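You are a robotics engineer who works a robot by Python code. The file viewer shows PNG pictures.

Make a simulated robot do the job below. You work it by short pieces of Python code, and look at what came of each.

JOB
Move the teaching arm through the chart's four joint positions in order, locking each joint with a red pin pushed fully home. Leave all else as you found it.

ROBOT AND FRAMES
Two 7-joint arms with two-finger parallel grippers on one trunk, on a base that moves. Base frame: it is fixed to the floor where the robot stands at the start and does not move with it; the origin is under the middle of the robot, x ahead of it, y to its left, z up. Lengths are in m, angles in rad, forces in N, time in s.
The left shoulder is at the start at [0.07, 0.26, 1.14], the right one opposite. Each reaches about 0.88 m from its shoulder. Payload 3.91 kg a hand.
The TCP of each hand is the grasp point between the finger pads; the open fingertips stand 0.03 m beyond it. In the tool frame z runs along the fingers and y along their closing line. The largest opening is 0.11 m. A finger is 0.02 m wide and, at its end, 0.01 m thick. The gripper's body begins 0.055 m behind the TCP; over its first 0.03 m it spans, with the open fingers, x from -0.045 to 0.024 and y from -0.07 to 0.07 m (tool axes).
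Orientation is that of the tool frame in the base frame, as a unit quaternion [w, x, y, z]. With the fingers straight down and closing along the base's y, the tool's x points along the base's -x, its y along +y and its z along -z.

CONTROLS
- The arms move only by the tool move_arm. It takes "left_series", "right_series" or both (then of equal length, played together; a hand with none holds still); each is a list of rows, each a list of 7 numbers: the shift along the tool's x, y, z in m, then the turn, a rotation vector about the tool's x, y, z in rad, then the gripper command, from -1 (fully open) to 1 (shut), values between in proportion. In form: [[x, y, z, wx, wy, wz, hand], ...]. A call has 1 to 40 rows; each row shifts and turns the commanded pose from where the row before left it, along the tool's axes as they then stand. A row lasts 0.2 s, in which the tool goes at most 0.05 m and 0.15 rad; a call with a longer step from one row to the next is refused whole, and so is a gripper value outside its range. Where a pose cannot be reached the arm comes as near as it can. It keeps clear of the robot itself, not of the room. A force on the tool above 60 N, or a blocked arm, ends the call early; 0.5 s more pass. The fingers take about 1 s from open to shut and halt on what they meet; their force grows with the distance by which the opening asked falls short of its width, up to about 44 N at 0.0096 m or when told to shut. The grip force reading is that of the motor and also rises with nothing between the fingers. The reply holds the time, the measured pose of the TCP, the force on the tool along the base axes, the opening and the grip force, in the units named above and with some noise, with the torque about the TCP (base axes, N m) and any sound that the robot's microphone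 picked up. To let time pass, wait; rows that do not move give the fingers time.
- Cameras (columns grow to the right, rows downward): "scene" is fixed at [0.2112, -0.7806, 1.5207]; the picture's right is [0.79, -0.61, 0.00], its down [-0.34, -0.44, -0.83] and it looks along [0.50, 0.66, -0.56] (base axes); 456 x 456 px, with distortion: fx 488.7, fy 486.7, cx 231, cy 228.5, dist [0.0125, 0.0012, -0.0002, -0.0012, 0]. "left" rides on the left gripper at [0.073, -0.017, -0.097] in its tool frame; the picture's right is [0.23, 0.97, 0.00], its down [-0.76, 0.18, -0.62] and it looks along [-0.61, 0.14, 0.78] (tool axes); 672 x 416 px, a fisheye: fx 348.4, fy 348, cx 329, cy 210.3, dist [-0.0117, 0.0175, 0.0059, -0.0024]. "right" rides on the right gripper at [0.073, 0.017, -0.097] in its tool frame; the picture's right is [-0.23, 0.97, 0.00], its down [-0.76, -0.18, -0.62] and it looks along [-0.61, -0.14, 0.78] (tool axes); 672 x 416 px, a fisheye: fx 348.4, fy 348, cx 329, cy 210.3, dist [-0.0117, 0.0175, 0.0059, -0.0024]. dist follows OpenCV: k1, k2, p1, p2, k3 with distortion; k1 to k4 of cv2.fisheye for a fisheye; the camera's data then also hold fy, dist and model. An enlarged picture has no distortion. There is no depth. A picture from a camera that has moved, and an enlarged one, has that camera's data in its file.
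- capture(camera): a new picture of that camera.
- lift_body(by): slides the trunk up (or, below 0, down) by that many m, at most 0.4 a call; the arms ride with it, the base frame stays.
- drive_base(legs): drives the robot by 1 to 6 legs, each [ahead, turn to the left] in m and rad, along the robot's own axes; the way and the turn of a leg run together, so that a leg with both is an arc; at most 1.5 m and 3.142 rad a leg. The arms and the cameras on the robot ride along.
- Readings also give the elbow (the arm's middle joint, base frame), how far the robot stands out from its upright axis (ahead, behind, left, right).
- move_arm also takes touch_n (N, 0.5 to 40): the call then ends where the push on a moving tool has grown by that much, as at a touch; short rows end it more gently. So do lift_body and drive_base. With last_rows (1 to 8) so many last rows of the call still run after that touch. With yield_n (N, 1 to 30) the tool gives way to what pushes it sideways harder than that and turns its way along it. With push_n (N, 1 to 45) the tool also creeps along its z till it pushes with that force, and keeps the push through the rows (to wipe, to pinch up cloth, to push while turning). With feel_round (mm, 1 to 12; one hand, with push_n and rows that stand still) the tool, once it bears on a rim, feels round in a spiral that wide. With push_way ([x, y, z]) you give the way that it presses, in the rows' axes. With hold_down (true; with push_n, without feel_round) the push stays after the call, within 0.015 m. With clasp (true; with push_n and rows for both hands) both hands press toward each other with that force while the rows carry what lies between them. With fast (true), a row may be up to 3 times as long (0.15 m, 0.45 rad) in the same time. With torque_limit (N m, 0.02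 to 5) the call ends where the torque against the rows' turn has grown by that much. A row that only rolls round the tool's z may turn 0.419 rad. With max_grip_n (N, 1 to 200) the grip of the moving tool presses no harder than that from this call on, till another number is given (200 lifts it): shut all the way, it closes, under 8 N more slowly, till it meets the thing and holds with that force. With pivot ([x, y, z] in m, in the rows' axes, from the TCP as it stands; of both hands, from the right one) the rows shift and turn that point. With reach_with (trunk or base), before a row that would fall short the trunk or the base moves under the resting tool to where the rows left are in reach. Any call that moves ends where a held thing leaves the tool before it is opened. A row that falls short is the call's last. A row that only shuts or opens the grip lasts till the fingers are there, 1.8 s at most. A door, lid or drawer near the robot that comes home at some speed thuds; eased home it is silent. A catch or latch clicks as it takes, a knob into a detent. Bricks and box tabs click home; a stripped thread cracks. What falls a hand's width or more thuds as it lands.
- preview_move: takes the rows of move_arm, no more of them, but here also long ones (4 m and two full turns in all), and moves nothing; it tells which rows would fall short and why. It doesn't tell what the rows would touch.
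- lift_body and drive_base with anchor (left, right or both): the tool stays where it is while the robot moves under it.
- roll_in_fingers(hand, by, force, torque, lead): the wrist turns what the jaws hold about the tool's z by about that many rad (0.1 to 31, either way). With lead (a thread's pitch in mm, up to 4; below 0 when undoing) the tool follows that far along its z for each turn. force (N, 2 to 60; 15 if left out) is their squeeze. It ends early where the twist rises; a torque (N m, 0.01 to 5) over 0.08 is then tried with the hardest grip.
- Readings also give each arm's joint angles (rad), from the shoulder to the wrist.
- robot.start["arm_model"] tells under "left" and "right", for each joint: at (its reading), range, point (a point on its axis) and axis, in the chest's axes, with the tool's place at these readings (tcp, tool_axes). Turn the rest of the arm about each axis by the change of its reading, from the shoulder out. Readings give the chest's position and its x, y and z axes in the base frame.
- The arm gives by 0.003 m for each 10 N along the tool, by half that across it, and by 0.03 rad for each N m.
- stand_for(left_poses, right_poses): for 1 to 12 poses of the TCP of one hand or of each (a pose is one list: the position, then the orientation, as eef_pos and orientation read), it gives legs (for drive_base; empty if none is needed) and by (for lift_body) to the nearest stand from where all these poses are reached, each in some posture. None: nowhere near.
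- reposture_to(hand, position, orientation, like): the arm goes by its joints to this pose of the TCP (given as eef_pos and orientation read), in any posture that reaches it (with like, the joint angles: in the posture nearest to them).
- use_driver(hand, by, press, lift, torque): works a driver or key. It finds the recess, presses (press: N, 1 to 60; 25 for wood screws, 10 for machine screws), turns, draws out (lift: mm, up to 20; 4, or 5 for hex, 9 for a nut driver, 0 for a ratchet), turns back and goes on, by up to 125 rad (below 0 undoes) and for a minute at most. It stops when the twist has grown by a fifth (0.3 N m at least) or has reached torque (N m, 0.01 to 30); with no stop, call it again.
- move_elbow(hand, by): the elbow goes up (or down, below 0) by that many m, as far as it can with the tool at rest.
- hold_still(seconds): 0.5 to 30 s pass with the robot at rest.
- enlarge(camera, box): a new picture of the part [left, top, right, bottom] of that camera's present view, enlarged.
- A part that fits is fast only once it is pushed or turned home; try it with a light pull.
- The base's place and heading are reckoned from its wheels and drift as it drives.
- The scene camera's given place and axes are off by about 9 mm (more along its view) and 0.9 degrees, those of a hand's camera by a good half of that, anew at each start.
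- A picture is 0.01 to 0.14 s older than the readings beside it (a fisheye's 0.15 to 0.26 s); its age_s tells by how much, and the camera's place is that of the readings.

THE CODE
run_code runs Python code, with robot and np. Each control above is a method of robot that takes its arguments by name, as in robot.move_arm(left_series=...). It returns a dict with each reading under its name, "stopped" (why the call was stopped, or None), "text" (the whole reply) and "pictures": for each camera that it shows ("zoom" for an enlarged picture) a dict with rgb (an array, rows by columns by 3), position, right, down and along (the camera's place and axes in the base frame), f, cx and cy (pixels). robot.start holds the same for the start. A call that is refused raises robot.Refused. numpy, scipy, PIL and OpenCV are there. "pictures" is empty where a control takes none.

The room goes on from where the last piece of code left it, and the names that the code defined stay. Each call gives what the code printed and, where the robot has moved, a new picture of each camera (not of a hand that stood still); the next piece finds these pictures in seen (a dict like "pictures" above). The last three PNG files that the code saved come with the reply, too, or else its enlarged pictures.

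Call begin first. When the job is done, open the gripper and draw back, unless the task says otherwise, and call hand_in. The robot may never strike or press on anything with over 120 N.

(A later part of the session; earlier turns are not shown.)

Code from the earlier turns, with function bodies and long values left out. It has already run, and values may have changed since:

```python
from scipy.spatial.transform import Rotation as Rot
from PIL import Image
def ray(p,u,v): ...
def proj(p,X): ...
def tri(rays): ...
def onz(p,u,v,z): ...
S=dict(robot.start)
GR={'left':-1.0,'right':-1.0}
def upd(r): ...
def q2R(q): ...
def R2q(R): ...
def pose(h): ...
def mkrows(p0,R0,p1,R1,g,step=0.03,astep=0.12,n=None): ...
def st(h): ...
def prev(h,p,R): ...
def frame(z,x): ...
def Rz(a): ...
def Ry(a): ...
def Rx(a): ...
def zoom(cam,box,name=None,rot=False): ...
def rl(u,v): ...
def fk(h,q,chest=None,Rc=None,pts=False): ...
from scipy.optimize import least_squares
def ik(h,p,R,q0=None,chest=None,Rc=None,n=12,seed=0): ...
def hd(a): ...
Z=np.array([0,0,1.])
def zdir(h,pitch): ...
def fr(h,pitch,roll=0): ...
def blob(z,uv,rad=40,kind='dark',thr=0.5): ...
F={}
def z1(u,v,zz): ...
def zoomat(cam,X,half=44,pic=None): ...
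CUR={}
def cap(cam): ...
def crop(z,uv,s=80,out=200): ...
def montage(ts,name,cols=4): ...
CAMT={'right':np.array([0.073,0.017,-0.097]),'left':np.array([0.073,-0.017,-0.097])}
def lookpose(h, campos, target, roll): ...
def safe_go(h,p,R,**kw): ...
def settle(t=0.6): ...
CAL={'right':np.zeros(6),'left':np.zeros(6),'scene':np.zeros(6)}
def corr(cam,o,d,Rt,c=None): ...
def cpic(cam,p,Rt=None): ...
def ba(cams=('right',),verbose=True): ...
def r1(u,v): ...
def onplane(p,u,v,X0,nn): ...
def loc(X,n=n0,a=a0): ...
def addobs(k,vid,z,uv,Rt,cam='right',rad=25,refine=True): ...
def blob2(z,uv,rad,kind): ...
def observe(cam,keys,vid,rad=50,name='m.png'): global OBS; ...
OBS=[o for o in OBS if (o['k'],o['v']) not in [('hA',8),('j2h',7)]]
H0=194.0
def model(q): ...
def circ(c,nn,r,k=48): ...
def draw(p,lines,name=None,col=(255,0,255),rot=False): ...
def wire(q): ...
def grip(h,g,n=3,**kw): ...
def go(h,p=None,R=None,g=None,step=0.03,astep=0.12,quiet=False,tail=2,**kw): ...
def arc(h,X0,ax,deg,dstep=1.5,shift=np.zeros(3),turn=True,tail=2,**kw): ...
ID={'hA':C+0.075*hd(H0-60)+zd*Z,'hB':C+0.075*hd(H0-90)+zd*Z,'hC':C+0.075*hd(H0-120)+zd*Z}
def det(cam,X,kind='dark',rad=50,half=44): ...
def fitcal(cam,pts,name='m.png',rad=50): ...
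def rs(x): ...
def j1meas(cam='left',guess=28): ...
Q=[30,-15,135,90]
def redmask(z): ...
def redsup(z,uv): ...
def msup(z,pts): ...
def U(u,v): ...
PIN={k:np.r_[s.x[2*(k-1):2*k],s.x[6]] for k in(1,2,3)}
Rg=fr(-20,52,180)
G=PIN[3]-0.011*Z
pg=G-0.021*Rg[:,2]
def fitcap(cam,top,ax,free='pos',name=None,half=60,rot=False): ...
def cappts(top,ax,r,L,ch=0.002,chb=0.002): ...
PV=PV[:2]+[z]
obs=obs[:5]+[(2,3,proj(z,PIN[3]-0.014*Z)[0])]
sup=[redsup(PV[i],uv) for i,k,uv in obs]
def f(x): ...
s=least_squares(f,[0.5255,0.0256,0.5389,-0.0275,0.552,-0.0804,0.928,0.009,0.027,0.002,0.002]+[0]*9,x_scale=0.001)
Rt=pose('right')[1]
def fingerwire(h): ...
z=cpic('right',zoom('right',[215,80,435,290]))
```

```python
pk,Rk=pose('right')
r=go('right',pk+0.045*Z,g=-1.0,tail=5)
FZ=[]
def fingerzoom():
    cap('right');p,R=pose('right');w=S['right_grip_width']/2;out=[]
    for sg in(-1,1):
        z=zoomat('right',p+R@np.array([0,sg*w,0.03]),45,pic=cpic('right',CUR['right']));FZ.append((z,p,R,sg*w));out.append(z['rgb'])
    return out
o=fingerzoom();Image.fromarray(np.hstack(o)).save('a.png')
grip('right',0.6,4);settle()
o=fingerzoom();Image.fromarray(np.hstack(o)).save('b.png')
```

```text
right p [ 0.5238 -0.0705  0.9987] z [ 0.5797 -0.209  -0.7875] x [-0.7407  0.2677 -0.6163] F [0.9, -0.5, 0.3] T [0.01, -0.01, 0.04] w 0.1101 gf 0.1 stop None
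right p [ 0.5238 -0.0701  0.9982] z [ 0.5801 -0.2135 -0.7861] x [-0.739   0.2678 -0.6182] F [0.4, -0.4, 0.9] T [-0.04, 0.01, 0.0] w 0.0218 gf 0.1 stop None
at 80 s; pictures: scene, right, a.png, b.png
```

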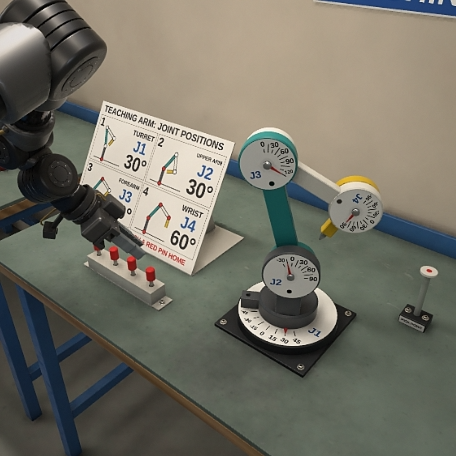

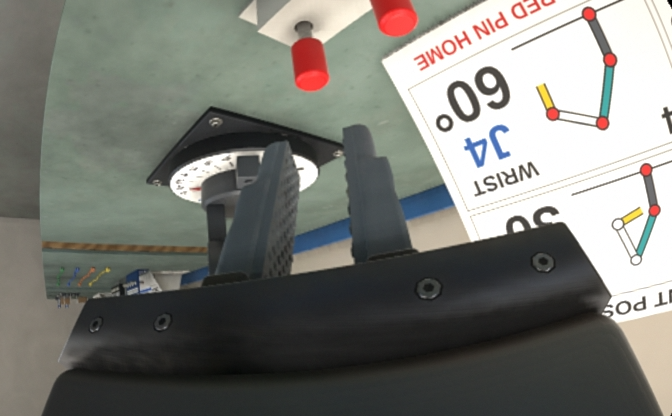

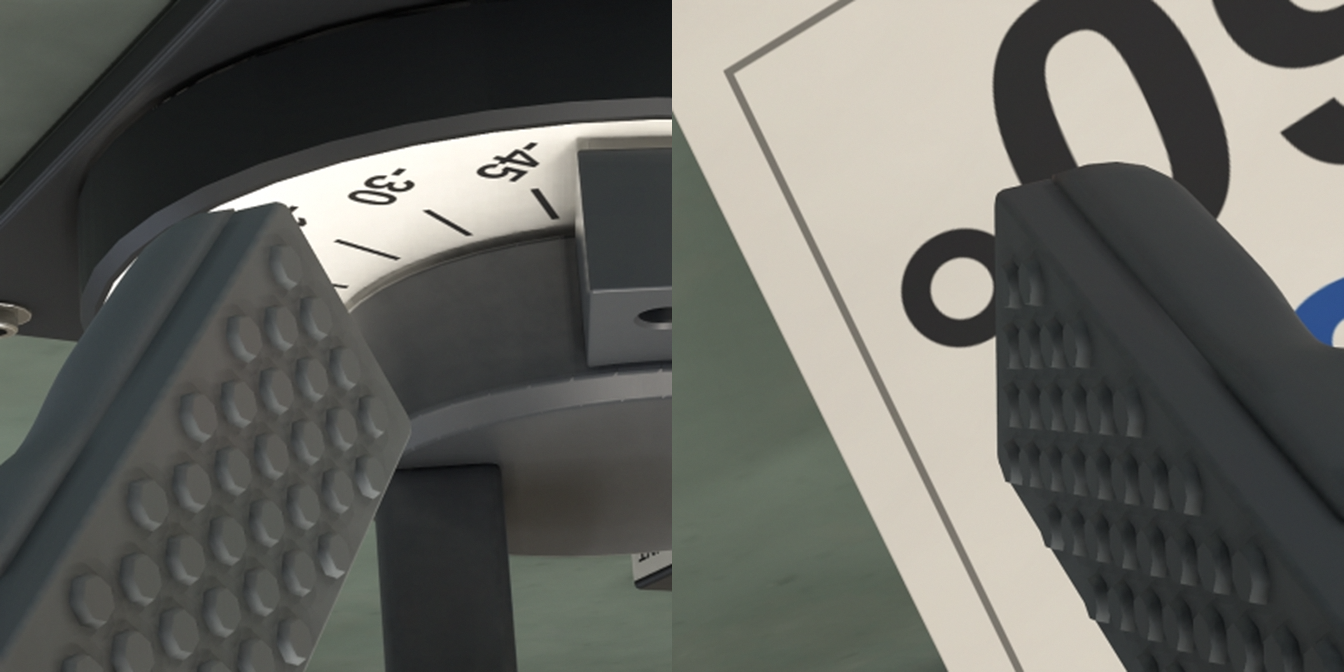

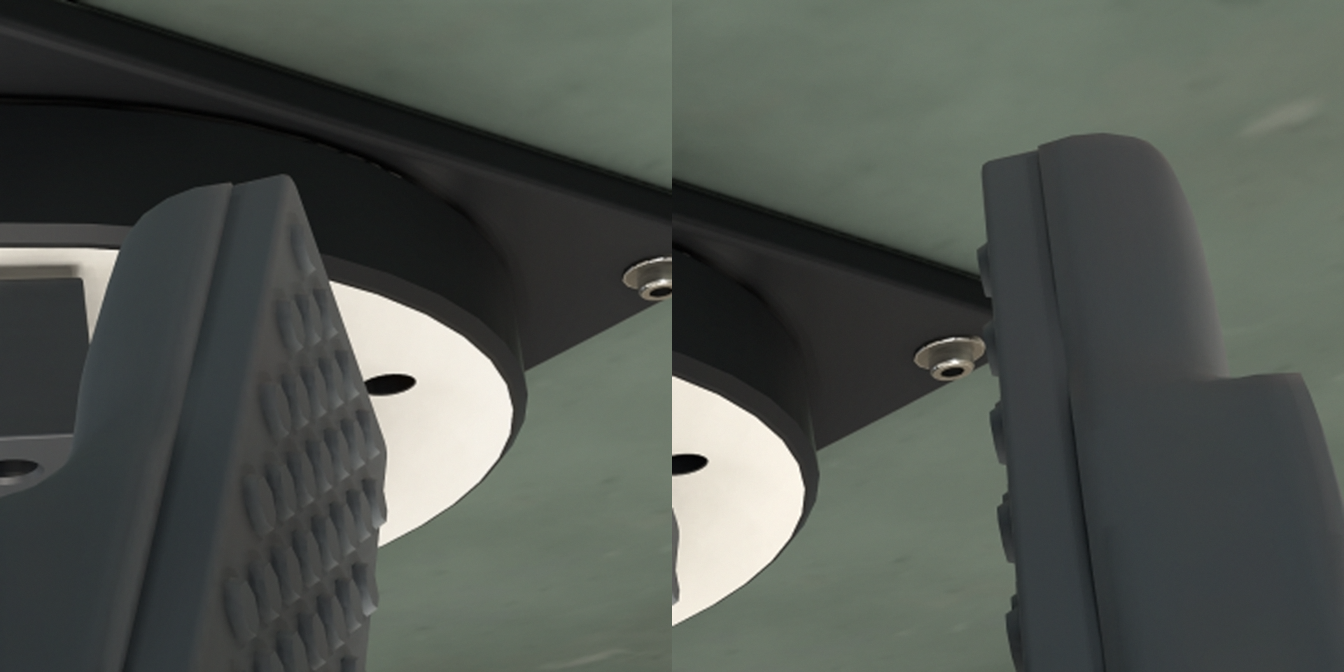

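```python
FC=[(0,+1,(283,202)),(0,-1,(411,428)),(1,+1,(324,192)),(1,-1,(326,465)),(2,+1,(289,175)),(2,-1,(387,452)),(3,+1,(310,163))]
fr_=[]
for i,sx,uv in FC:
    z,p,R,w=FZ[i];o,d=ray(z,*uv)
    # rays in the tool frame, by way of the nominal mount
    Rc=np.stack([z['right'],z['down'],z['along']],1)
    fr_.append((R.T@(o-p),R.T@d,sx,w));print(R.T@(o-p),(R.T@Rc).T.ravel())
ob=[o for o in OBS if o['cam']=='right'];ks=sorted(set(o['k'] for o in ob));vs=sorted(set(o['v'] for o in ob))
def resall(x,parts=False):
    c=x[:6];xc,dl,zc=x[6:9];X=x[9:9+3*len(ks)].reshape(-1,3);V=x[9+3*len(ks):].reshape(-1,6);a=[];b=[]
    for o in ob:
        oo,d=corr('right',o['o'],o['d'],o['Rt'],c+V[vs.index(o['v'])]);a.append(np.cross(X[ks.index(o['k'])]-oo,d)*1000)
    for o,d,sx,w in fr_:
        oo,d=corr('right',o,d,np.eye(3),c);b.append(np.cross(np.array([sx*xc,w+np.sign(w)*dl,zc])-oo,d)*1000)
    if parts: return np.linalg.norm(a,axis=1),np.linalg.norm(b,axis=1)
    return np.r_[np.ravel(a)/0.15,np.ravel(b)/0.2,c/np.array([.004]*3+[.007]*3),(V/np.array([.0007]*3+[.0015]*3)).ravel(),(xc-0.0095)/0.001,dl/0.001,(zc-0.03)/0.001]
x0=np.r_[CAL['right'],0.0095,0,0.03,np.concatenate([F[k] for k in ks]),np.zeros(6*len(vs))]
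s=least_squares(resall,x0,x_scale=0.001,loss='soft_l1',f_scale=2);sd=np.sqrt(np.diag(np.linalg.inv(s.jac.T@s.jac)))
print('cal',s.x[:9],'\nsd',sd[:9]);print(resall(s.x,True))
for j,k in enumerate(ks): print(k,s.x[9+3*j:12+3*j],(s.x[9+3*j:12+3*j]-F[k])*1000)
print(s.x[9+3*len(ks):].reshape(-1,6)*1000)
sBA=s
```

```text
[ 0.0736  0.0183 -0.0958] [-0.2304  0.9731  0.0001 -0.7609 -0.1801 -0.6233 -0.6065 -0.1436  0.782 ]
[ 0.0736  0.0183 -0.0958] [-0.2304  0.9731  0.0001 -0.7609 -0.1801 -0.6233 -0.6065 -0.1436  0.782 ]
[ 0.0736  0.0183 -0.0958] [-0.2304  0.9731  0.0001 -0.7609 -0.1801 -0.6233 -0.6065 -0.1436  0.782 ]
[ 0.0736  0.0183 -0.0958] [-0.2304  0.9731  0.0001 -0.7609 -0.1801 -0.6233 -0.6065 -0.1436  0.782 ]
[ 0.0733  0.0179 -0.0961] [-0.2284  0.9736 -0.0017 -0.7634 -0.1801 -0.6202 -0.6042 -0.1403  0.7844]
[ 0.0733  0.0179 -0.0961] [-0.2284  0.9736 -0.0017 -0.7634 -0.1801 -0.6202 -0.6042 -0.1403  0.7844]
[ 0.0733  0.0179 -0.0961] [-0.2284  0.9736 -0.0017 -0.7634 -0.1801 -0.6202 -0.6042 -0.1403  0.7844]
cal [-0.0042  0.0012 -0.0006 -0.0064 -0.0014  0.0052  0.0097  0.0007  0.0317] 
sd [0.0003 0.0002 0.0009 0.0013 0.0012 0.0015 0.0001 0.0002 0.0007]
(array([0.0496, 0.0131, 0.0235, 0.0229, 0.0284, 0.0687, 0.0936, 0.1062, 0.0052, 0.0571, 0.0765, 0.0165, 0.0134, 0.0372, 0.0477, 0.0503, 0.0381,
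       0.0473, 0.0375, 0.0193, 0.0342, 0.0262, 0.0625, 0.0252, 0.0497, 0.0487, 0.0679, 0.0285, 0.0805, 0.049 , 0.0406, 0.0505, 0.0737, 0.0176,
       0.0155, 0.0059, 0.0252, 0.0059, 0.0418, 0.0175]), array([0.0249, 0.128 , 0.0488, 0.135 , 0.047 , 0.1983, 0.1643]))
hA [ 0.677  -0.2382  0.8808] [-0.5711 -0.4978  0.5782]
hB [ 0.7113 -0.2191  0.8807] [-0.801  -0.4182  0.5387]
j2h [ 0.6795 -0.2915  0.9672] [-0.5857  0.0941  0.2237]
j3h [ 0.7058 -0.2482  1.1604] [-3.2466 -1.6807 -0.4295]
j4h [ 0.7302 -0.3583  1.1242] [ 0.4647  1.3157 -0.4962]
lug [ 0.7308 -0.2167  0.9061] [-0.7725 -0.2767 -0.0004]
s1 [ 0.6246 -0.2297  0.8631] [-0.5311 -0.9367  0.5135]
s2 [ 0.667  -0.3975  0.8631] [-0.3354  0.1617  0.9682]
s4 [ 0.7927 -0.1874  0.8626] [-2.3062 -0.3588  0.4356]
[[ 0.1057  0.8639  0.5473 -1.0236 -0.3359  0.2635]
 [ 0.9575 -0.637  -0.3549  0.4915  0.7183  0.339 ]
 [-0.3806  0.0583  0.1757  0.0107  0.0575  0.4796]
 [-0.0798  0.6457  0.1149 -0.4249 -0.2048 -0.1449]
 [-0.2241  0.5785  0.3874 -0.2774 -0.356  -0.1372]
 [ 0.5706  0.024  -0.2222 -0.1447  0.3578 -0.2167]
 [-0.1994  0.1799 -0.1332 -0.212  -0.3406 -0.1308]
 [ 0.9835  0.0643  0.1438  0.1364  1.2123  0.1508]]
at 80 s; pictures: none, as the robot has not moved
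```

```python
def rel(r,h='right'):
    c=r['pictures'][h];p=np.array(r[h+'_eef_pos']);R=q2R(r[h+'_orientation'])
    return R.T@(c['position']-p),R.T@np.stack([c['right'],c['down'],c['along']],1)
print(rel(robot.start)[0],rel(robot.start)[1].T.ravel())
r=robot.capture(camera='right');print([k for k in r])
for i in range(3):
    r=upd(robot.move_arm(right_series=[[0,0,0,0,0,0,GR['right']]]*3));print(r['right_eef_pos'],r['right_orientation'],list(r['pictures']))
    c=cap('right');r['pictures']={'right':c};print(c['position'],rel(r)[0],rel(r)[1].T.ravel())
```

```text
[ 0.0737  0.016  -0.0971] [-0.2268  0.9739 -0.0013 -0.7627 -0.1785 -0.6216 -0.6057 -0.1399  0.7833]
['stopped', 'text', 'taken', 'pictures']
[0.5238, -0.0702, 0.9983] [0.322, 0.164, 0.931, -0.058] []
[ 0.42   -0.0133  1.0286] [ 0.0732  0.0178 -0.0962] [-0.2285  0.9736 -0.0017 -0.7635 -0.1802 -0.6202 -0.6042 -0.1404  0.7844]
[0.5238, -0.0702, 0.9983] [0.322, 0.164, 0.931, -0.058] []
[ 0.42   -0.0133  1.0286] [ 0.0732  0.0178 -0.0962] [-0.2285  0.9736 -0.0017 -0.7635 -0.1802 -0.6202 -0.6042 -0.1404  0.7844]
[0.5238, -0.0702, 0.9983] [0.322, 0.164, 0.931, -0.058] []
[ 0.42   -0.0133  1.0286] [ 0.0732  0.0178 -0.0962] [-0.2285  0.9736 -0.0017 -0.7634 -0.1802 -0.6203 -0.6042 -0.1404  0.7844]
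at 82 s; pictures: scene
```

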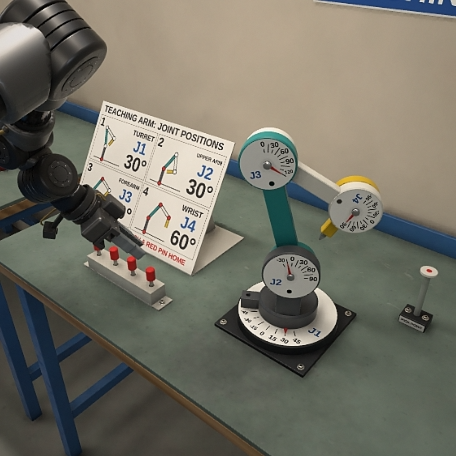

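```python
RN=np.array([[-0.2268,0.9739,0.0],[-0.7627,-0.1773,-0.622],[-0.6057,-0.1415,0.783]]).T;RN=Rot.from_matrix(RN).as_matrix()
def tool_from(z):
    R=Rot.from_matrix(np.stack([z['right'],z['down'],z['along']],1)).as_matrix()@RN.T
    return z['position']-R@CAMT['right'],R
fr_=[]
for i,sx,uv in FC:
    z,_,_,w=FZ[i];p,R=tool_from(z);o,d=ray(z,*uv);fr_.append((R.T@(o-p),R.T@d,sx,w))
s=least_squares(resall,sBA.x,x_scale=0.001,loss='soft_l1',f_scale=2);sd=np.sqrt(np.diag(np.linalg.inv(s.jac.T@s.jac)))
print('cal',s.x[:9],'\nsd',sd[:9]);print(resall(s.x,True)[1],s.cost,sBA.cost)
print(s.x[9+3*len(ks):].reshape(-1,6)*1000)
CAL['right']=s.x[:6].copy()
for j,k in enumerate(ks): F[k]=s.x[9+3*j:12+3*j].copy();print(k,F[k])
def cpose():
    return tool_from(cap('right'))
print(cpose(),pose('right'))
```

```text
cal [-0.0038  0.0024 -0.0007 -0.0064 -0.0017  0.0074  0.0097  0.0007  0.0304] 
sd [0.0003 0.0002 0.0008 0.0013 0.0012 0.0015 0.0001 0.0001 0.0006]
[0.0569 0.049  0.0656 0.0451 0.0472 0.0742 0.0628] 7.050109258659444 11.95918138290807
[[-0.3165  0.6344  0.1462 -0.6966 -0.5248 -0.0515]
 [ 0.8327 -0.668  -0.4281  0.5813  0.5768  0.1031]
 [-0.1548 -0.157   0.215   0.3858  0.0545  0.3664]
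 [-0.202   0.3079  0.0617 -0.3333 -0.2836 -0.1642]
 [-0.2737  0.2303  0.3246 -0.1473 -0.2101  0.0536]
 [ 0.6582 -0.243  -0.2145  0.2715  0.5983 -0.1373]
 [-0.0793  0.1715  0.0084 -0.2925 -0.1008 -0.0249]
 [ 0.2522 -0.2347  0.041   0.1011  0.2748  0.0222]]
hA [ 0.678  -0.2377  0.8802]
hB [ 0.7124 -0.2187  0.8802]
j2h [ 0.6805 -0.2914  0.9668]
j3h [ 0.7075 -0.2479  1.1607]
j4h [ 0.7314 -0.3587  1.1243]
lug [ 0.7319 -0.2163  0.9056]
s1 [ 0.6254 -0.2291  0.8624]
s2 [ 0.6677 -0.3977  0.8622]
s4 [ 0.7941 -0.1869  0.8621]
(array([ 0.5244, -0.0694,  0.9973]), array([[-0.7394,  0.3423,  0.5797],
       [ 0.2698,  0.9396, -0.2107],
       [-0.6168,  0.0006, -0.7871]])) (array([ 0.5238, -0.0702,  0.9983]), array([[-0.739 ,  0.3425,  0.5801],
       [ 0.2678,  0.9395, -0.2135],
       [-0.6182, -0.0024, -0.7861]]))
at 82 s; pictures: none, as the robot has not moved
```

```python
C=np.array([0.7309,-0.2923,0]);zd=0.8802
for k,an in[('hA',60),('hB',90),('hC',120)]: ID[k]=C+0.0761*hd(H0-an)+zd*Z
for k,ang in [('s1',-45),('s2',45),('s3',135),('s4',-135)]: ID[k]=C+0.123*hd(H0+ang)+0.8622*Z
CAP=(0.009,0.026,0.0029,0.002)
def capview(top,ax=Z,half=60):
    cap('right');z=cpic('right',zoomat('right',top-0.013*ax,half,pic=cpic('right',CUR['right'])))
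    return z,redsup(z,proj(z,top-0.013*ax)[0])
def capfit(views,top,ax=Z,zfix=None):
    def f(x):
        o=[msup(z,cappts(top+x,ax,*CAP))-sp for z,sp in views]
        return np.r_[np.concatenate(o),0 if zfix is None else (top[2]+x[2]-zfix)/0.00005]
    s=least_squares(f,np.zeros(3),x_scale=0.001,loss='soft_l1');print('cap',top+s.x,'rms',np.std(s.fun));return top+s.x
vA=capview(PIN[3]);tA=capfit([vA],PIN[3])
Rg=fr(-20,52,180);pg=tA-0.011*Z-0.021*Rg[:,2]
r=go('right',pg-0.02*Rg[:,2],Rg,g=0.3,step=0.015,tail=4)
vB=capview(tA);tB=capfit([vB],tA);tAB=capfit([vA,vB],tA)
p,R=cpose();print('in tool',R.T@(tB-p),R.T@(tAB-p),'want',Rg.T@(tA-pg+0.02*Rg[:,2]))
z=cpic('right',zoom('right',[215,80,435,290]))
def fingerwire(h='right'):
    p,R=tool_from(CUR[h]);w=S[h+'_grip_width']/2;L=[]
    for sg in(-1,1):
        L.append([p+R@np.array(v) for v in [(0.01,sg*w,-0.02),(0.01,sg*w,0.03),(-0.01,sg*w,0.03),(-0.01,sg*w,-0.02)]])
    return L
draw(z,fingerwire()+[cappts(tB,Z,*CAP)],'a.png',col=(0,255,0));
```

```text
cap [ 0.5544 -0.0805  0.9279] rms 0.5527009068727401
right p [ 0.5315 -0.0706  0.9475] z [ 0.5793 -0.2109 -0.7873] x [-0.7407  0.267  -0.6165] F [0.3, -0.2, -0.1] T [0.02, 0.0, 0.03] w 0.0387 gf 0.0 stop None
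cap [ 0.553  -0.082   0.9257] rms 1.054486757586551
cap [ 0.5568 -0.0834  0.9241] rms 8.343181383204081
in tool [-0.0064 -0.0012  0.0319] [-0.0086 -0.0012  0.0357] want [-0.0068  0.      0.0323]
at 85 s; pictures: scene, right, a.png
```

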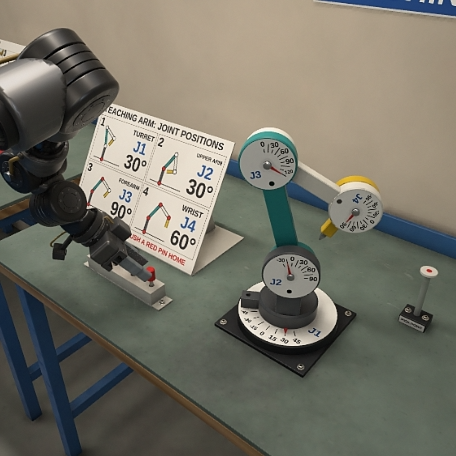

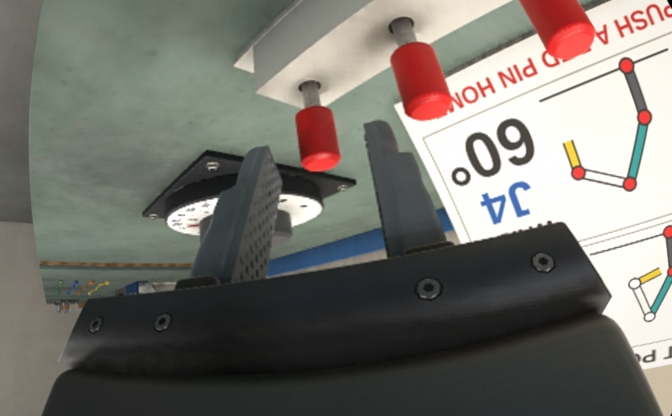

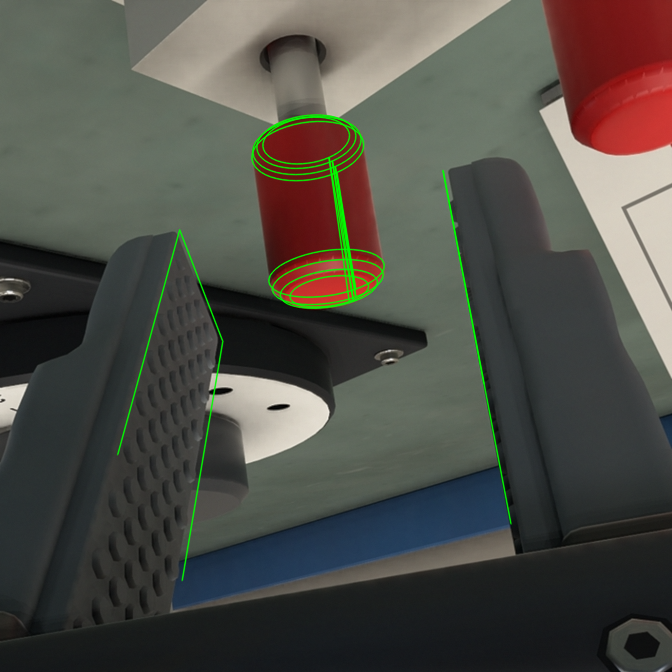

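```python
def rel(h,d=(0,0,0),w=(0,0,0),n=None,tail=2,quiet=False,step=0.01,**kw):
    d=np.array(d,float);w=np.array(w,float)
    rows=mkrows(np.zeros(3),np.eye(3),d,Rot.from_rotvec(w).as_matrix(),GR[h],step,0.1,n)+[[0,0,0,0,0,0,GR[h]]]*tail
    r=upd(robot.move_arm(**{h+'_series':rows},**kw))
    if not quiet: st(h)
    return r
def relw(h,dw,**kw): return rel(h,pose(h)[1].T@np.array(dw,float),**kw)
r=rel('right',(0.0004,-0.0012,0.0196),step=0.005,touch_n=4)
if not r['stopped']:
    r=grip('right',1.0,5,max_grip_n=200)
    z=zoom('right',[215,80,435,290],'a.png',True)
    r=relw('right',[0,0,0.02],step=0.004,touch_n=8)
```

```text
right p [ 0.5411 -0.0771  0.9332] z [ 0.5786 -0.2133 -0.7872] x [-0.7401  0.2681 -0.6167] F [-0.5, 0.6, 0.2] T [-0.04, -0.02, 0.0] w 0.0387 gf 0.0 stop None
right p [ 0.5415 -0.0769  0.933 ] z [ 0.573  -0.2064 -0.7932] x [-0.7455  0.2709 -0.609 ] F [-0.5, 0.5, 1.2] T [0.01, 0.0, 0.01] w 0.0163 gf 44.3 stop None
right p [ 0.5421 -0.0767  0.9517] z [ 0.573  -0.2064 -0.7932] x [-0.7455  0.2709 -0.609 ] F [0.5, 0.6, -0.2] T [0.0, -0.01, 0.0] w 0.0163 gf 43.9 stop None
at 89 s; pictures: scene, right, a.png
```

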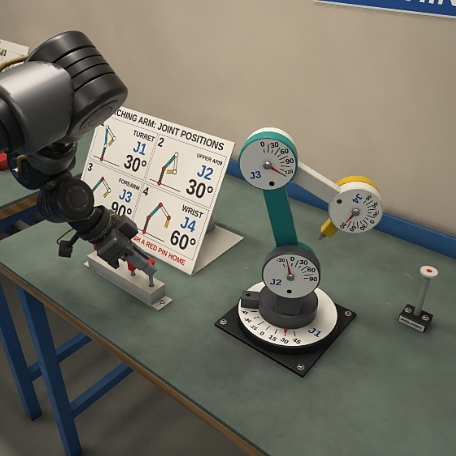

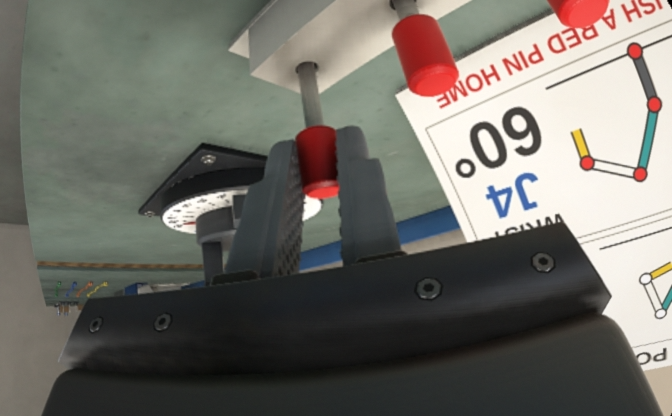

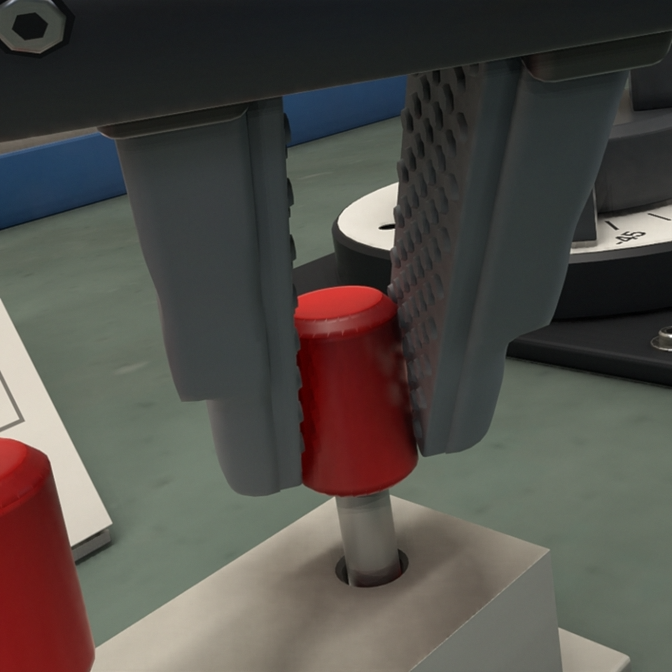

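```python
r=relw('right',[0,0,0.04],step=0.008,touch_n=8);settle()
cap('right');ZP=zoom('right',[250,60,390,210],'a.png',True)
```

```text
right p [ 0.542  -0.0778  0.9912] z [ 0.573  -0.2085 -0.7926] x [-0.745   0.2704 -0.6098] F [0.4, 0.4, -1.1] T [-0.01, 0.02, -0.03] w 0.0163 gf 43.5 stop None
at 92 s; pictures: scene, right, a.png
```

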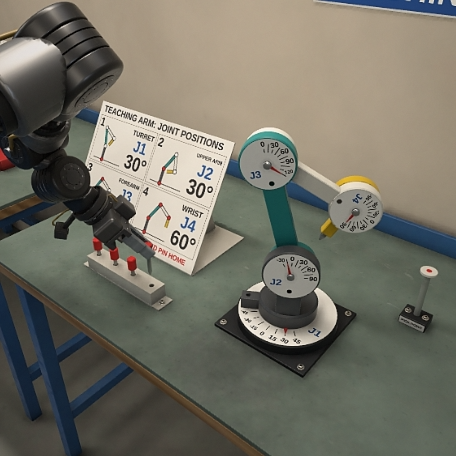

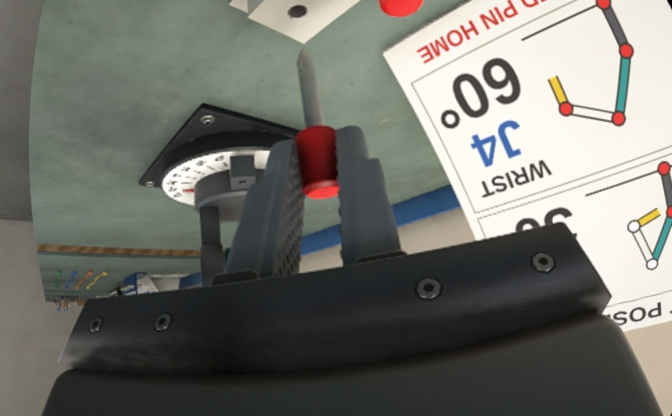

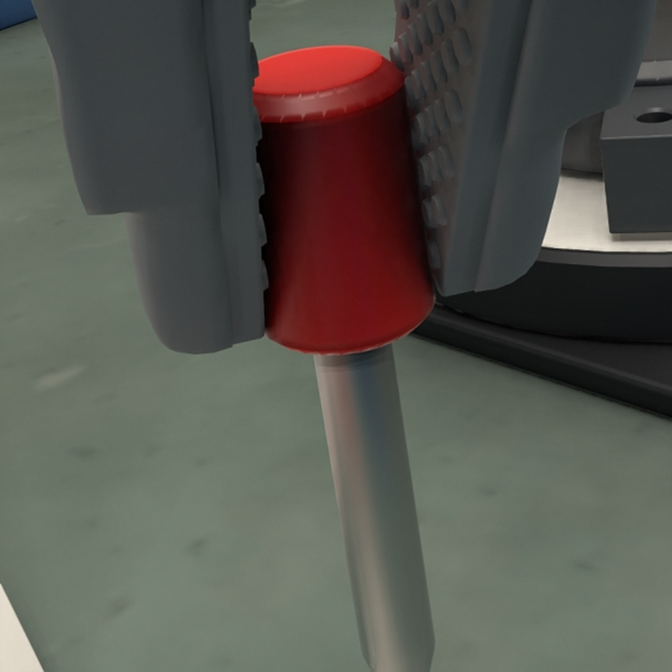

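```python
def tpic(z):
    # calibrated picture, expressed in the tool frame
    p,R=tool_from(z);q=dict(z);q['position']=R.T@(z['position']-p)
    for k in('right','down','along'): q[k]=R.T@z[k]
    return cpic('right',q,np.eye(3))
def pinwire(top,ax,Ls=0.045,Lt=0.008,rt=0.0012):
    b=top-0.026*ax
    return [circ(top-0.002*ax,ax,0.009),circ(b+0.002*ax,ax,0.009),circ(b-0.015*ax,ax,0.004),circ(b-(Ls-Lt)*ax,ax,0.004),circ(b-Ls*ax,ax,rt)]
cap('right');z=zoom('right',[240,35,405,205]);zt=tpic(z)
p,R=tool_from(z);axT=R.T@Z;topT=np.array([-0.0068,0,0.0123]);print(axT)
draw(zt,pinwire(topT,axT),'a.png',col=(0,255,0),rot=True)
z2=zoom('right',[270,35,340,105],'b.png',True)
```

```text
[-0.6114 -0.0001 -0.7913]
at 92 s; pictures: a.png, b.png
```

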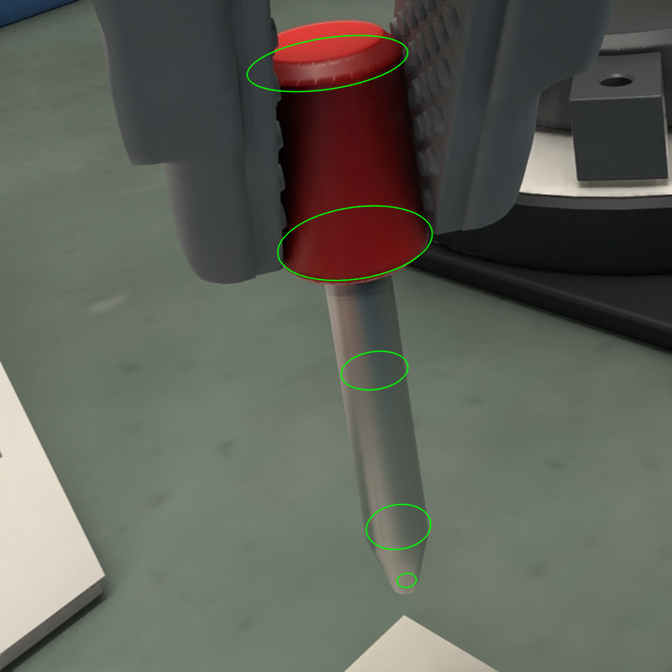

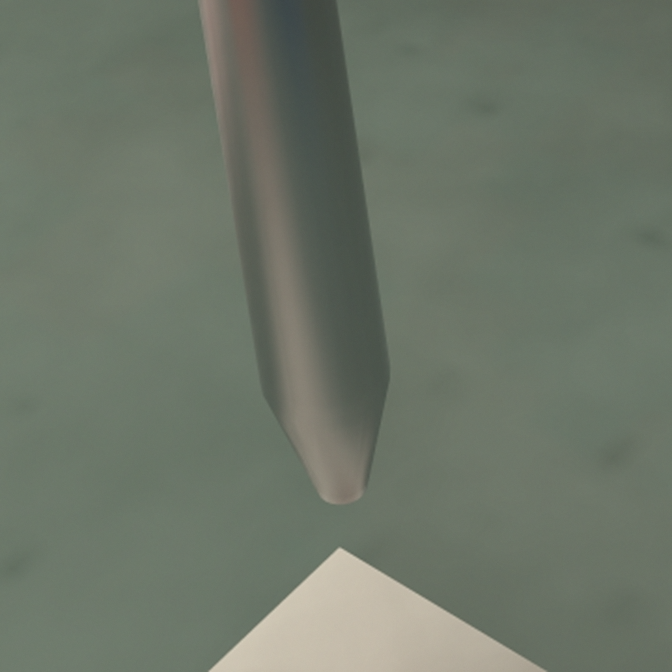

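```python
def tip_on_axis(zt,uv,top,ax):
    o,d=ray(zt,*uv);X=top-0.072*ax;return o+d*((X-o)@d)
tipT=tip_on_axis(tpic(z2),(671-343,671-493),topT,axT);print(tipT,topT-0.072*axT)
def boxpts(x,y,z,s=0.008):
    g=np.meshgrid(*[np.linspace(a,b,max(2,int(abs(b-a)/s)+1)) for a,b in(x,y,z)]);return np.stack([a.ravel() for a in g],1)
def handpts(w):
    d={'fing':np.vstack([boxpts((-.01,.01),(sg*w/2,sg*(w/2+.011)),(0.01,.03),.005) for sg in(-1,1)]+[boxpts((-.012,.012),(sg*w/2,sg*(w/2+.02)),(-.055,.012)) for sg in(-1,1)]),
       'body':np.vstack([boxpts((-.045,.024),(-.07,.07),(-.085,-.055)),boxpts((-.045,.04),(-.06,.06),(-.13,-.085))]),
       'wrist':np.vstack([circ(np.array([0,0,z]),Z,0.06,24) for z in np.arange(-.25,-.12,.015)]),
       'cam':boxpts((.04,.10),(-.01,.045),(-.125,-.085))}
    return d
def dcyl(X,c,nn,r,h):
    v=X-c;t=v@nn;rr=np.linalg.norm(v-np.outer(t,nn),axis=1);a=rr-r;b=np.abs(t)-h/2
    return np.hypot(np.maximum(a,0),np.maximum(b,0))+np.minimum(np.maximum(a,b),0)
def dbox(X,c,B,hs):
    q=np.abs((X-c)@B)-np.array(hs);return np.linalg.norm(np.maximum(q,0),axis=1)+np.minimum(q.max(1),0)
def obstacles(q,X,pins=()):
    m=model(q);n=m['n'];o={}
    o['hub2']=dcyl(X,m['c2']-.012*n,n,.05,.024);o['hub2b']=dcyl(X,m['c2']-.037*n,n,.043,.024)
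    o['hub3']=dcyl(X,m['c3']-.012*n,n,.046,.024);o['hub3b']=dcyl(X,m['c3']-.037*n,n,.043,.024)
    o['hub4']=dcyl(X,m['c4']-.012*n,n,.044,.024);o['hub4b']=dcyl(X,m['c4']-.037*n,n,.043,.024)
    o['link2']=dbox(X,m['c2']-.037*n+.1*m['u2'],frame(m['u2'],n),(.012,.017,.1))
    o['link3']=dbox(X,m['c3']-.037*n+.085*m['u3'],frame(m['u3'],n),(.012,.015,.085))
    o['link4']=dbox(X,m['c4']-.037*n+.045*m['u4'],frame(m['u4'],n),(.012,.012,.055))
    o['turret']=dcyl(X,C+.895*Z,Z,.058,.03);o['disc']=dcyl(X,C+.865*Z,Z,.1,.03);o['table']=X[:,2]-.85
    o['lug']=dbox(X,C-.073*m['a']+.895*Z,frame(Z,n),(.014,.018,.012))
    o['pick']=dcyl(X,C+.247*hd(H0+120)-.036*hd(H0+30)+.9*Z,Z,.02,.13)
    for k in pins:
        o['pin%d'%k]=dcyl(X,m['lug']+.014*Z,Z,.009,.028) if k==1 else dcyl(X,m['h%d'%k]+.014*n,n,.009,.028)
    return o
def clear(q,p,R,w,pins=(),top=4):
    out=[]
    for k,P_ in handpts(w).items():
        for kk,d in obstacles(q,P_@R.T+p,pins).items(): out.append((round(float(d.min())*1000),k,kk))
    return sorted(out)[:top]
lug=C+0.0761*hd(H0-60+0.15)+0.9065*Z
Rnow=tool_from(z)[1]
for dh in(0,-10,-20):
    R=Rz(dh)@Rnow
    for dz in(0.02,-0.046): print(dh,dz,clear(Q,lug+dz*Z-R@tipT,R,0.04,top=5))
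```

```text
[0.0374 0.0003 0.0693] [0.0372 0.     0.0693]
0 0.02 [(5, 'fing', 'hub2'), (9, 'fing', 'hub2b'), (33, 'body', 'link2'), (33, 'wrist', 'hub3'), (35, 'fing', 'link2')]
0 -0.046 [(3, 'fing', 'lug'), (7, 'fing', 'turret'), (13, 'body', 'hub2'), (28, 'fing', 'disc'), (30, 'body', 'hub2b')]
-10 0.02 [(6, 'fing', 'hub2'), (13, 'fing', 'hub2b'), (36, 'wrist', 'hub3'), (39, 'body', 'link2'), (39, 'fing', 'link2')]
-10 -0.046 [(4, 'fing', 'lug'), (9, 'fing', 'turret'), (23, 'body', 'hub2'), (28, 'fing', 'disc'), (36, 'body', 'hub2b')]
-20 0.02 [(11, 'fing', 'hub2'), (18, 'fing', 'hub2b'), (39, 'wrist', 'hub3'), (43, 'wrist', 'hub3b'), (44, 'fing', 'link2')]
-20 -0.046 [(5, 'fing', 'lug'), (12, 'fing', 'turret'), (28, 'fing', 'disc'), (32, 'body', 'hub2'), (42, 'body', 'hub2b')]
at 92 s; pictures: none, as the robot has not moved
```

```python
R1=Rz(-17)@pose('right')[1]
r=relw('right',[0,0,0.015],tail=0)
pm=lug+0.022*Z-R1@tipT
r=safe_go('right',pm-0.06*hd(-46),R1,step=0.02);print(S['right_joint angles'])
r=safe_go('right',pm-0.007*Z,R1,step=0.01,touch_n=5);print(S['right_joint angles'])
settle();cap('right');z=zoom('right',[255,5,365,115]);zc=cpic('right',z);p,R=tool_from(z)
draw(zc,[circ(lug,Z,0.0055),circ(p+R@tipT,Z,0.0015),circ(p+R@tipT-0.015*Z,Z,0.0015)],'a.png',col=(0,255,0),rot=True);print(p+R@tipT-lug)
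```

```text
right p [ 0.541  -0.0773  1.0081] z [ 0.5734 -0.2067 -0.7928] x [-0.745   0.2711 -0.6095] F [0.2, -0.3, 0.2] T [-0.02, 0.0, 0.03] w 0.0163 gf 43.3 stop None
right p [ 0.6256 -0.1881  1.0051] z [ 0.4924 -0.3686 -0.7885] x [-0.6282  0.4764 -0.6151] F [0.1, 0.4, -0.7] T [0.01, -0.01, -0.01] w 0.0163 gf 43.9 stop None
[1.894, 0.063, -2.307, 1.63, -1.22, -0.26, -2.519]
right p [ 0.6679 -0.2299  1.0001] z [ 0.4861 -0.3628 -0.795 ] x [-0.6338  0.4801 -0.6065] F [0.9, 0.0, 0.4] T [0.01, -0.02, -0.01] w 0.0163 gf 44.0 stop None
[1.845, 0.157, -2.3, 1.475, -1.155, -0.272, -2.745]
[ 0.0007 -0.      0.0142]
at 99 s; pictures: scene, right, a.png
```

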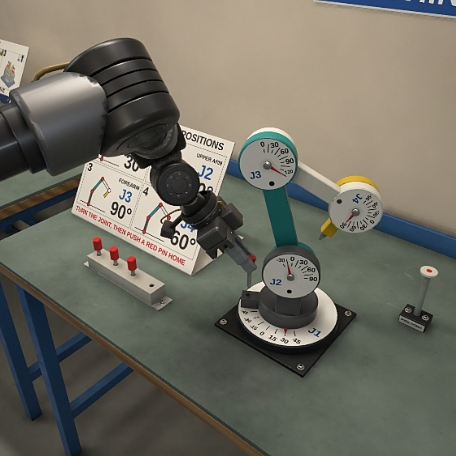

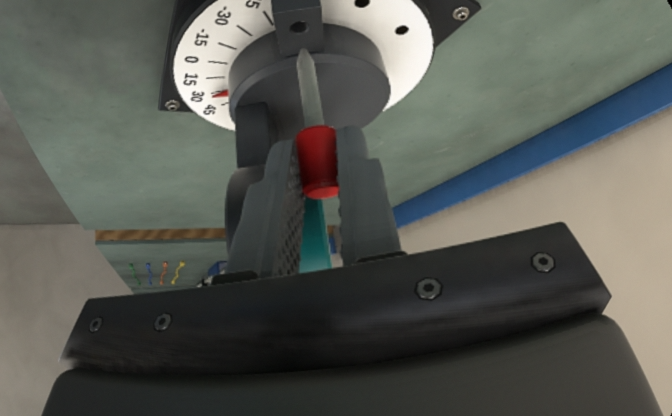

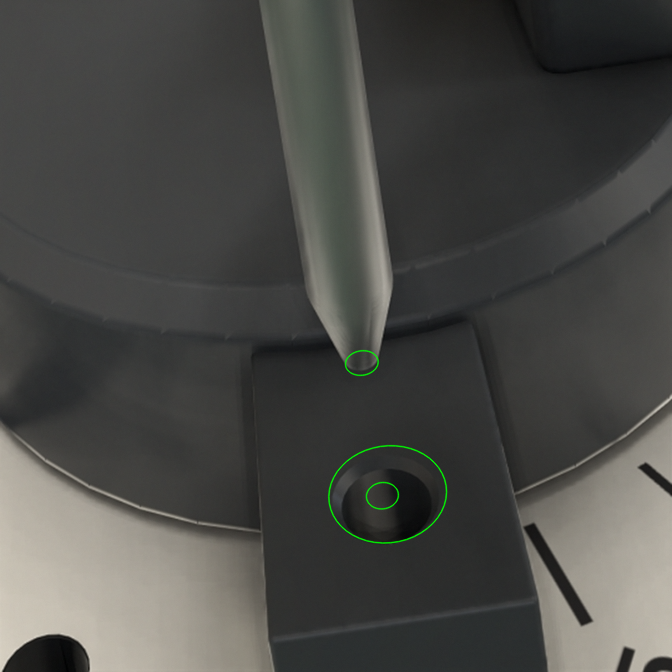

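```python
z0=pose('right')[0][2]
r=relw('right',[-0.0005,0,-0.014],step=0.004,touch_n=5)
z=zoom('right',[255,5,365,115],'a.png',True)
if not r['stopped']: r=relw('right',[0,0,-0.014],step=0.002,touch_n=6)
z=zoom('right',[245,30,385,170],'b.png',True)
```

```text
right p [ 0.6664 -0.2295  0.9858] z [ 0.4861 -0.3628 -0.795 ] x [-0.6338  0.4801 -0.6065] F [0.1, 0.2, -0.3] T [-0.01, 0.05, 0.02] w 0.0163 gf 44.2 stop None
right p [ 0.6669 -0.2294  0.9715] z [ 0.4861 -0.3628 -0.795 ] x [-0.6338  0.4801 -0.6065] F [-0.3, 0.6, -0.5] T [-0.02, -0.01, 0.01] w 0.0163 gf 44.2 stop None
at 102 s; pictures: scene, right, a.png, b.png
```

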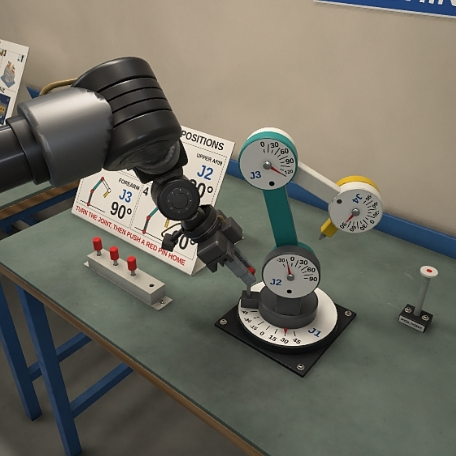

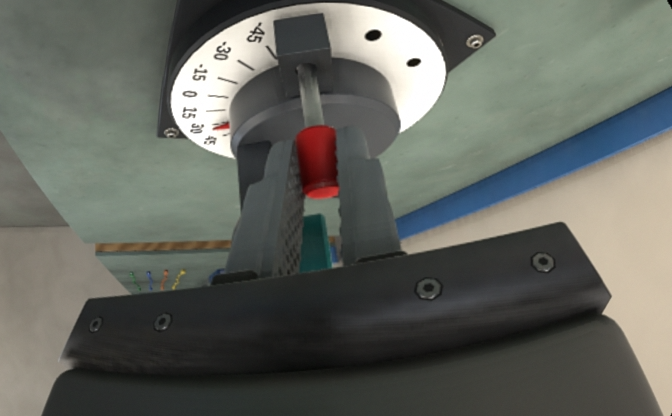

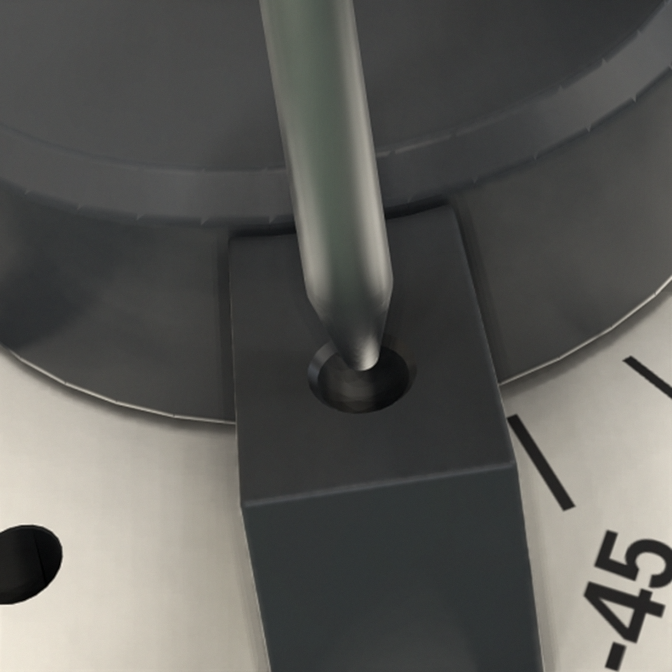

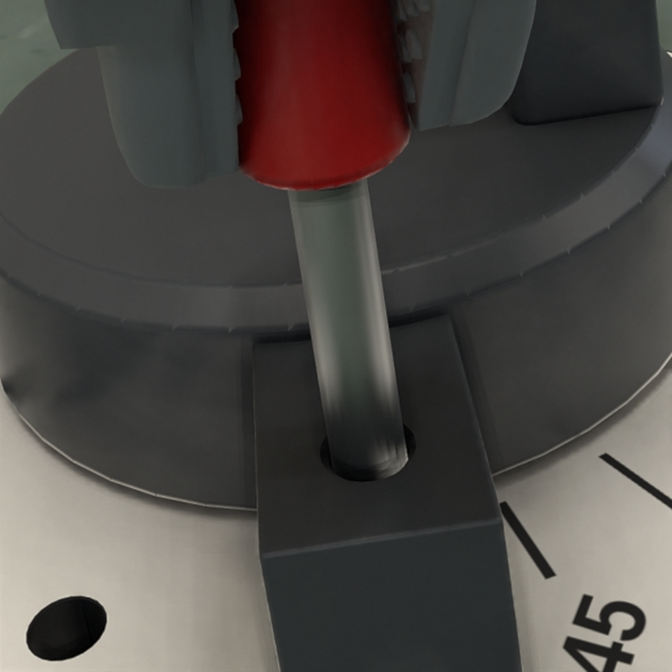

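```python
r=relw('right',[0,0,-0.036],step=0.002,touch_n=10);print(r['text'][:60],[l for l in r['text'].split('\n') if 'sound' in l or 'click' in l])
print('depth',z0-pose('right')[0][2]-0.0142)
z=zoom('right',[245,70,385,210],'b.png',True)
```

```text
right p [ 0.6672 -0.2287  0.9375] z [ 0.4874 -0.3645 -0.7935] x [-0.6338  0.4774 -0.6086] F [-0.6, 0.7, 3.1] T [-0.04, -0.02, 0.01] w 0.0163 gf 44.2 stop None
clock: 106.2
left_eef_pos: [0.3598, 0.3404, 1.2803]
left_ori []
depth 0.04859999999999996
at 106 s; pictures: scene, right, b.png
```

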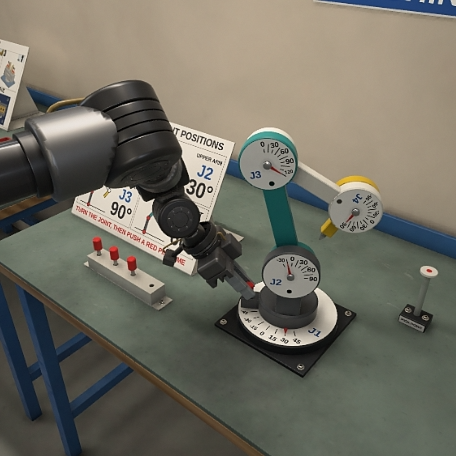

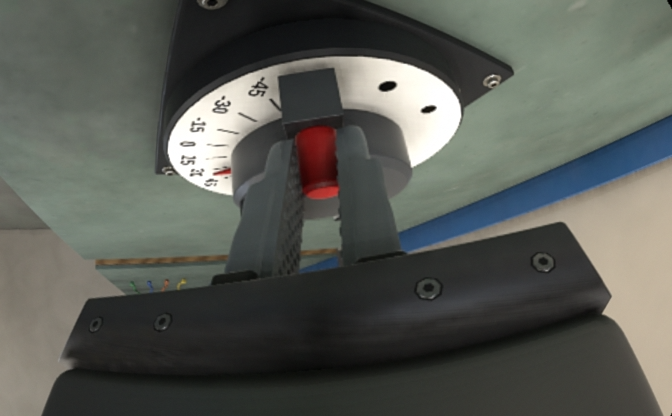

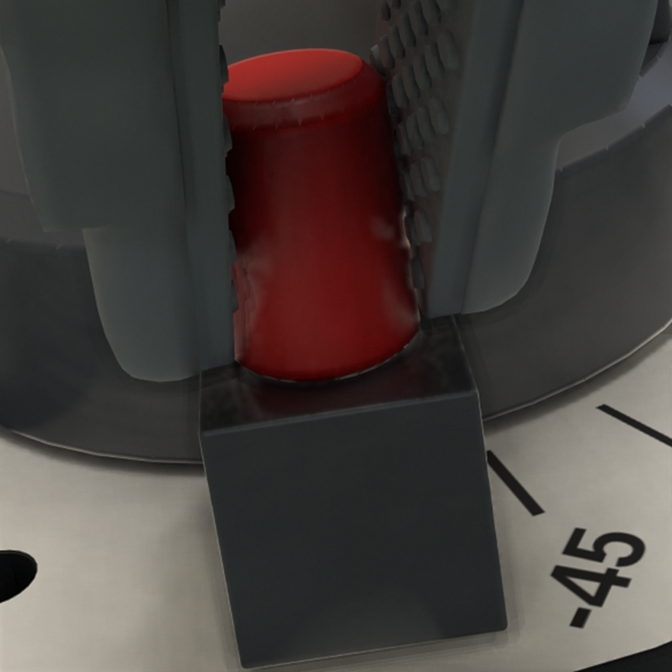

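```python
def snd(r): 
    t=[l for l in r['text'].split('\n') if not any(l.startswith(k) for k in('clock','left_','right_','trunk','robot x','stands','chest','left joints','right joints'))]
    if t: print('TEXT',t)
for i in range(3):
    r=relw('right',[0,0,-0.0015],step=0.0005,touch_n=12,tail=3);snd(r)
    if S['right_force'][2]>11: break
z=zoom('right',[245,70,385,210],'b.png',True)
```

```text
right p [ 0.6671 -0.2286  0.9371] z [ 0.4862 -0.3666 -0.7932] x [-0.6329  0.4782 -0.6089] F [-0.5, -0.1, 6.7] T [-0.08, 0.03, 0.04] w 0.0163 gf 43.8 stop None
right p [ 0.6676 -0.2292  0.9359] z [ 0.4884 -0.3653 -0.7925] x [-0.6318  0.4784 -0.6099] F [-1.1, -0.3, 8.5] T [-0.09, 0.04, -0.03] w 0.0165 gf 44.2 stop None
right p [ 0.6675 -0.2291  0.9359] z [ 0.4894 -0.3679 -0.7907] x [-0.6302  0.4774 -0.6122] F [-0.2, -0.6, 9.9] T [-0.11, 0.04, -0.04] w 0.0165 gf 43.8 stop None
at 111 s; pictures: scene, b.png
```

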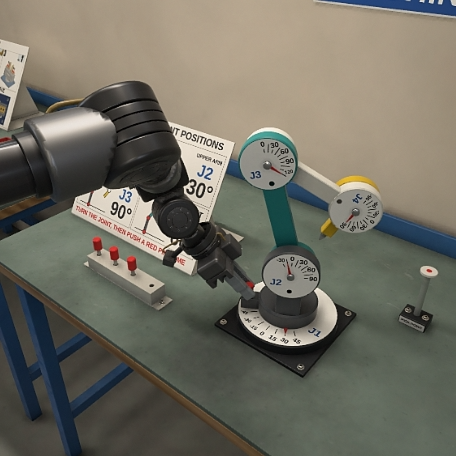

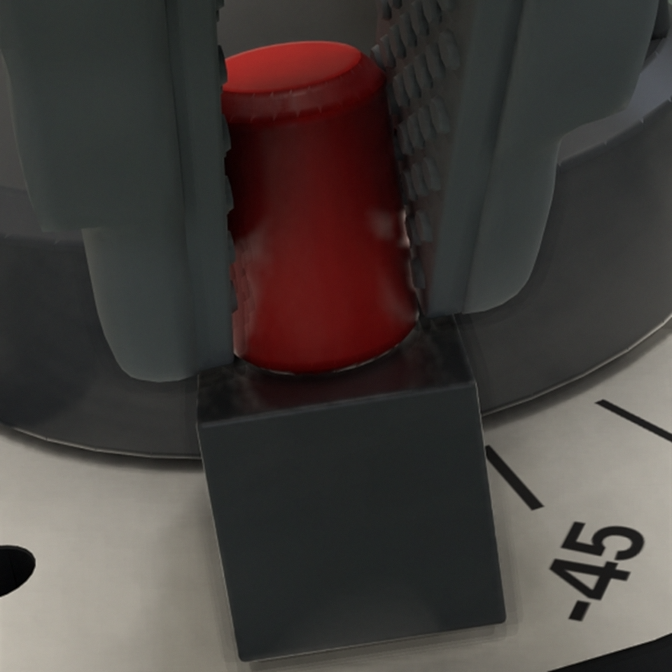

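```python
r=grip('right',0.35,4)
r=rel('right',(0,0,-0.04),step=0.008)
settle();cap('right');z=zoomat('right',lug+0.005*Z,45,pic=cpic('right',CUR['right']));Image.fromarray(z['rgb'][::-1,::-1]).save('a.png')
t1=capfit([capview(lug+0.026*Z)],lug+0.026*Z);print(t1-lug)
zs=zoom('scene',[228,272,288,332],'b.png')
```

```text
right p [ 0.6676 -0.229   0.9358] z [ 0.4872 -0.3692 -0.7914] x [-0.6313  0.4772 -0.6113] F [-0.1, 0.7, 0.5] T [-0.02, 0.02, 0.04] w 0.0352 gf 0.0 stop None
right p [ 0.6481 -0.2155  0.9631] z [ 0.4839 -0.3642 -0.7958] x [-0.6348  0.4799 -0.6056] F [-0.7, -1.0, 0.0] T [-0.02, 0.01, -0.04] w 0.0352 gf 0.2 stop None
cap [ 0.6777 -0.2366  0.9314] rms 0.8179245036273177
[-0.0002  0.0011  0.0249]
at 115 s; pictures: scene, right, a.png, b.png
```

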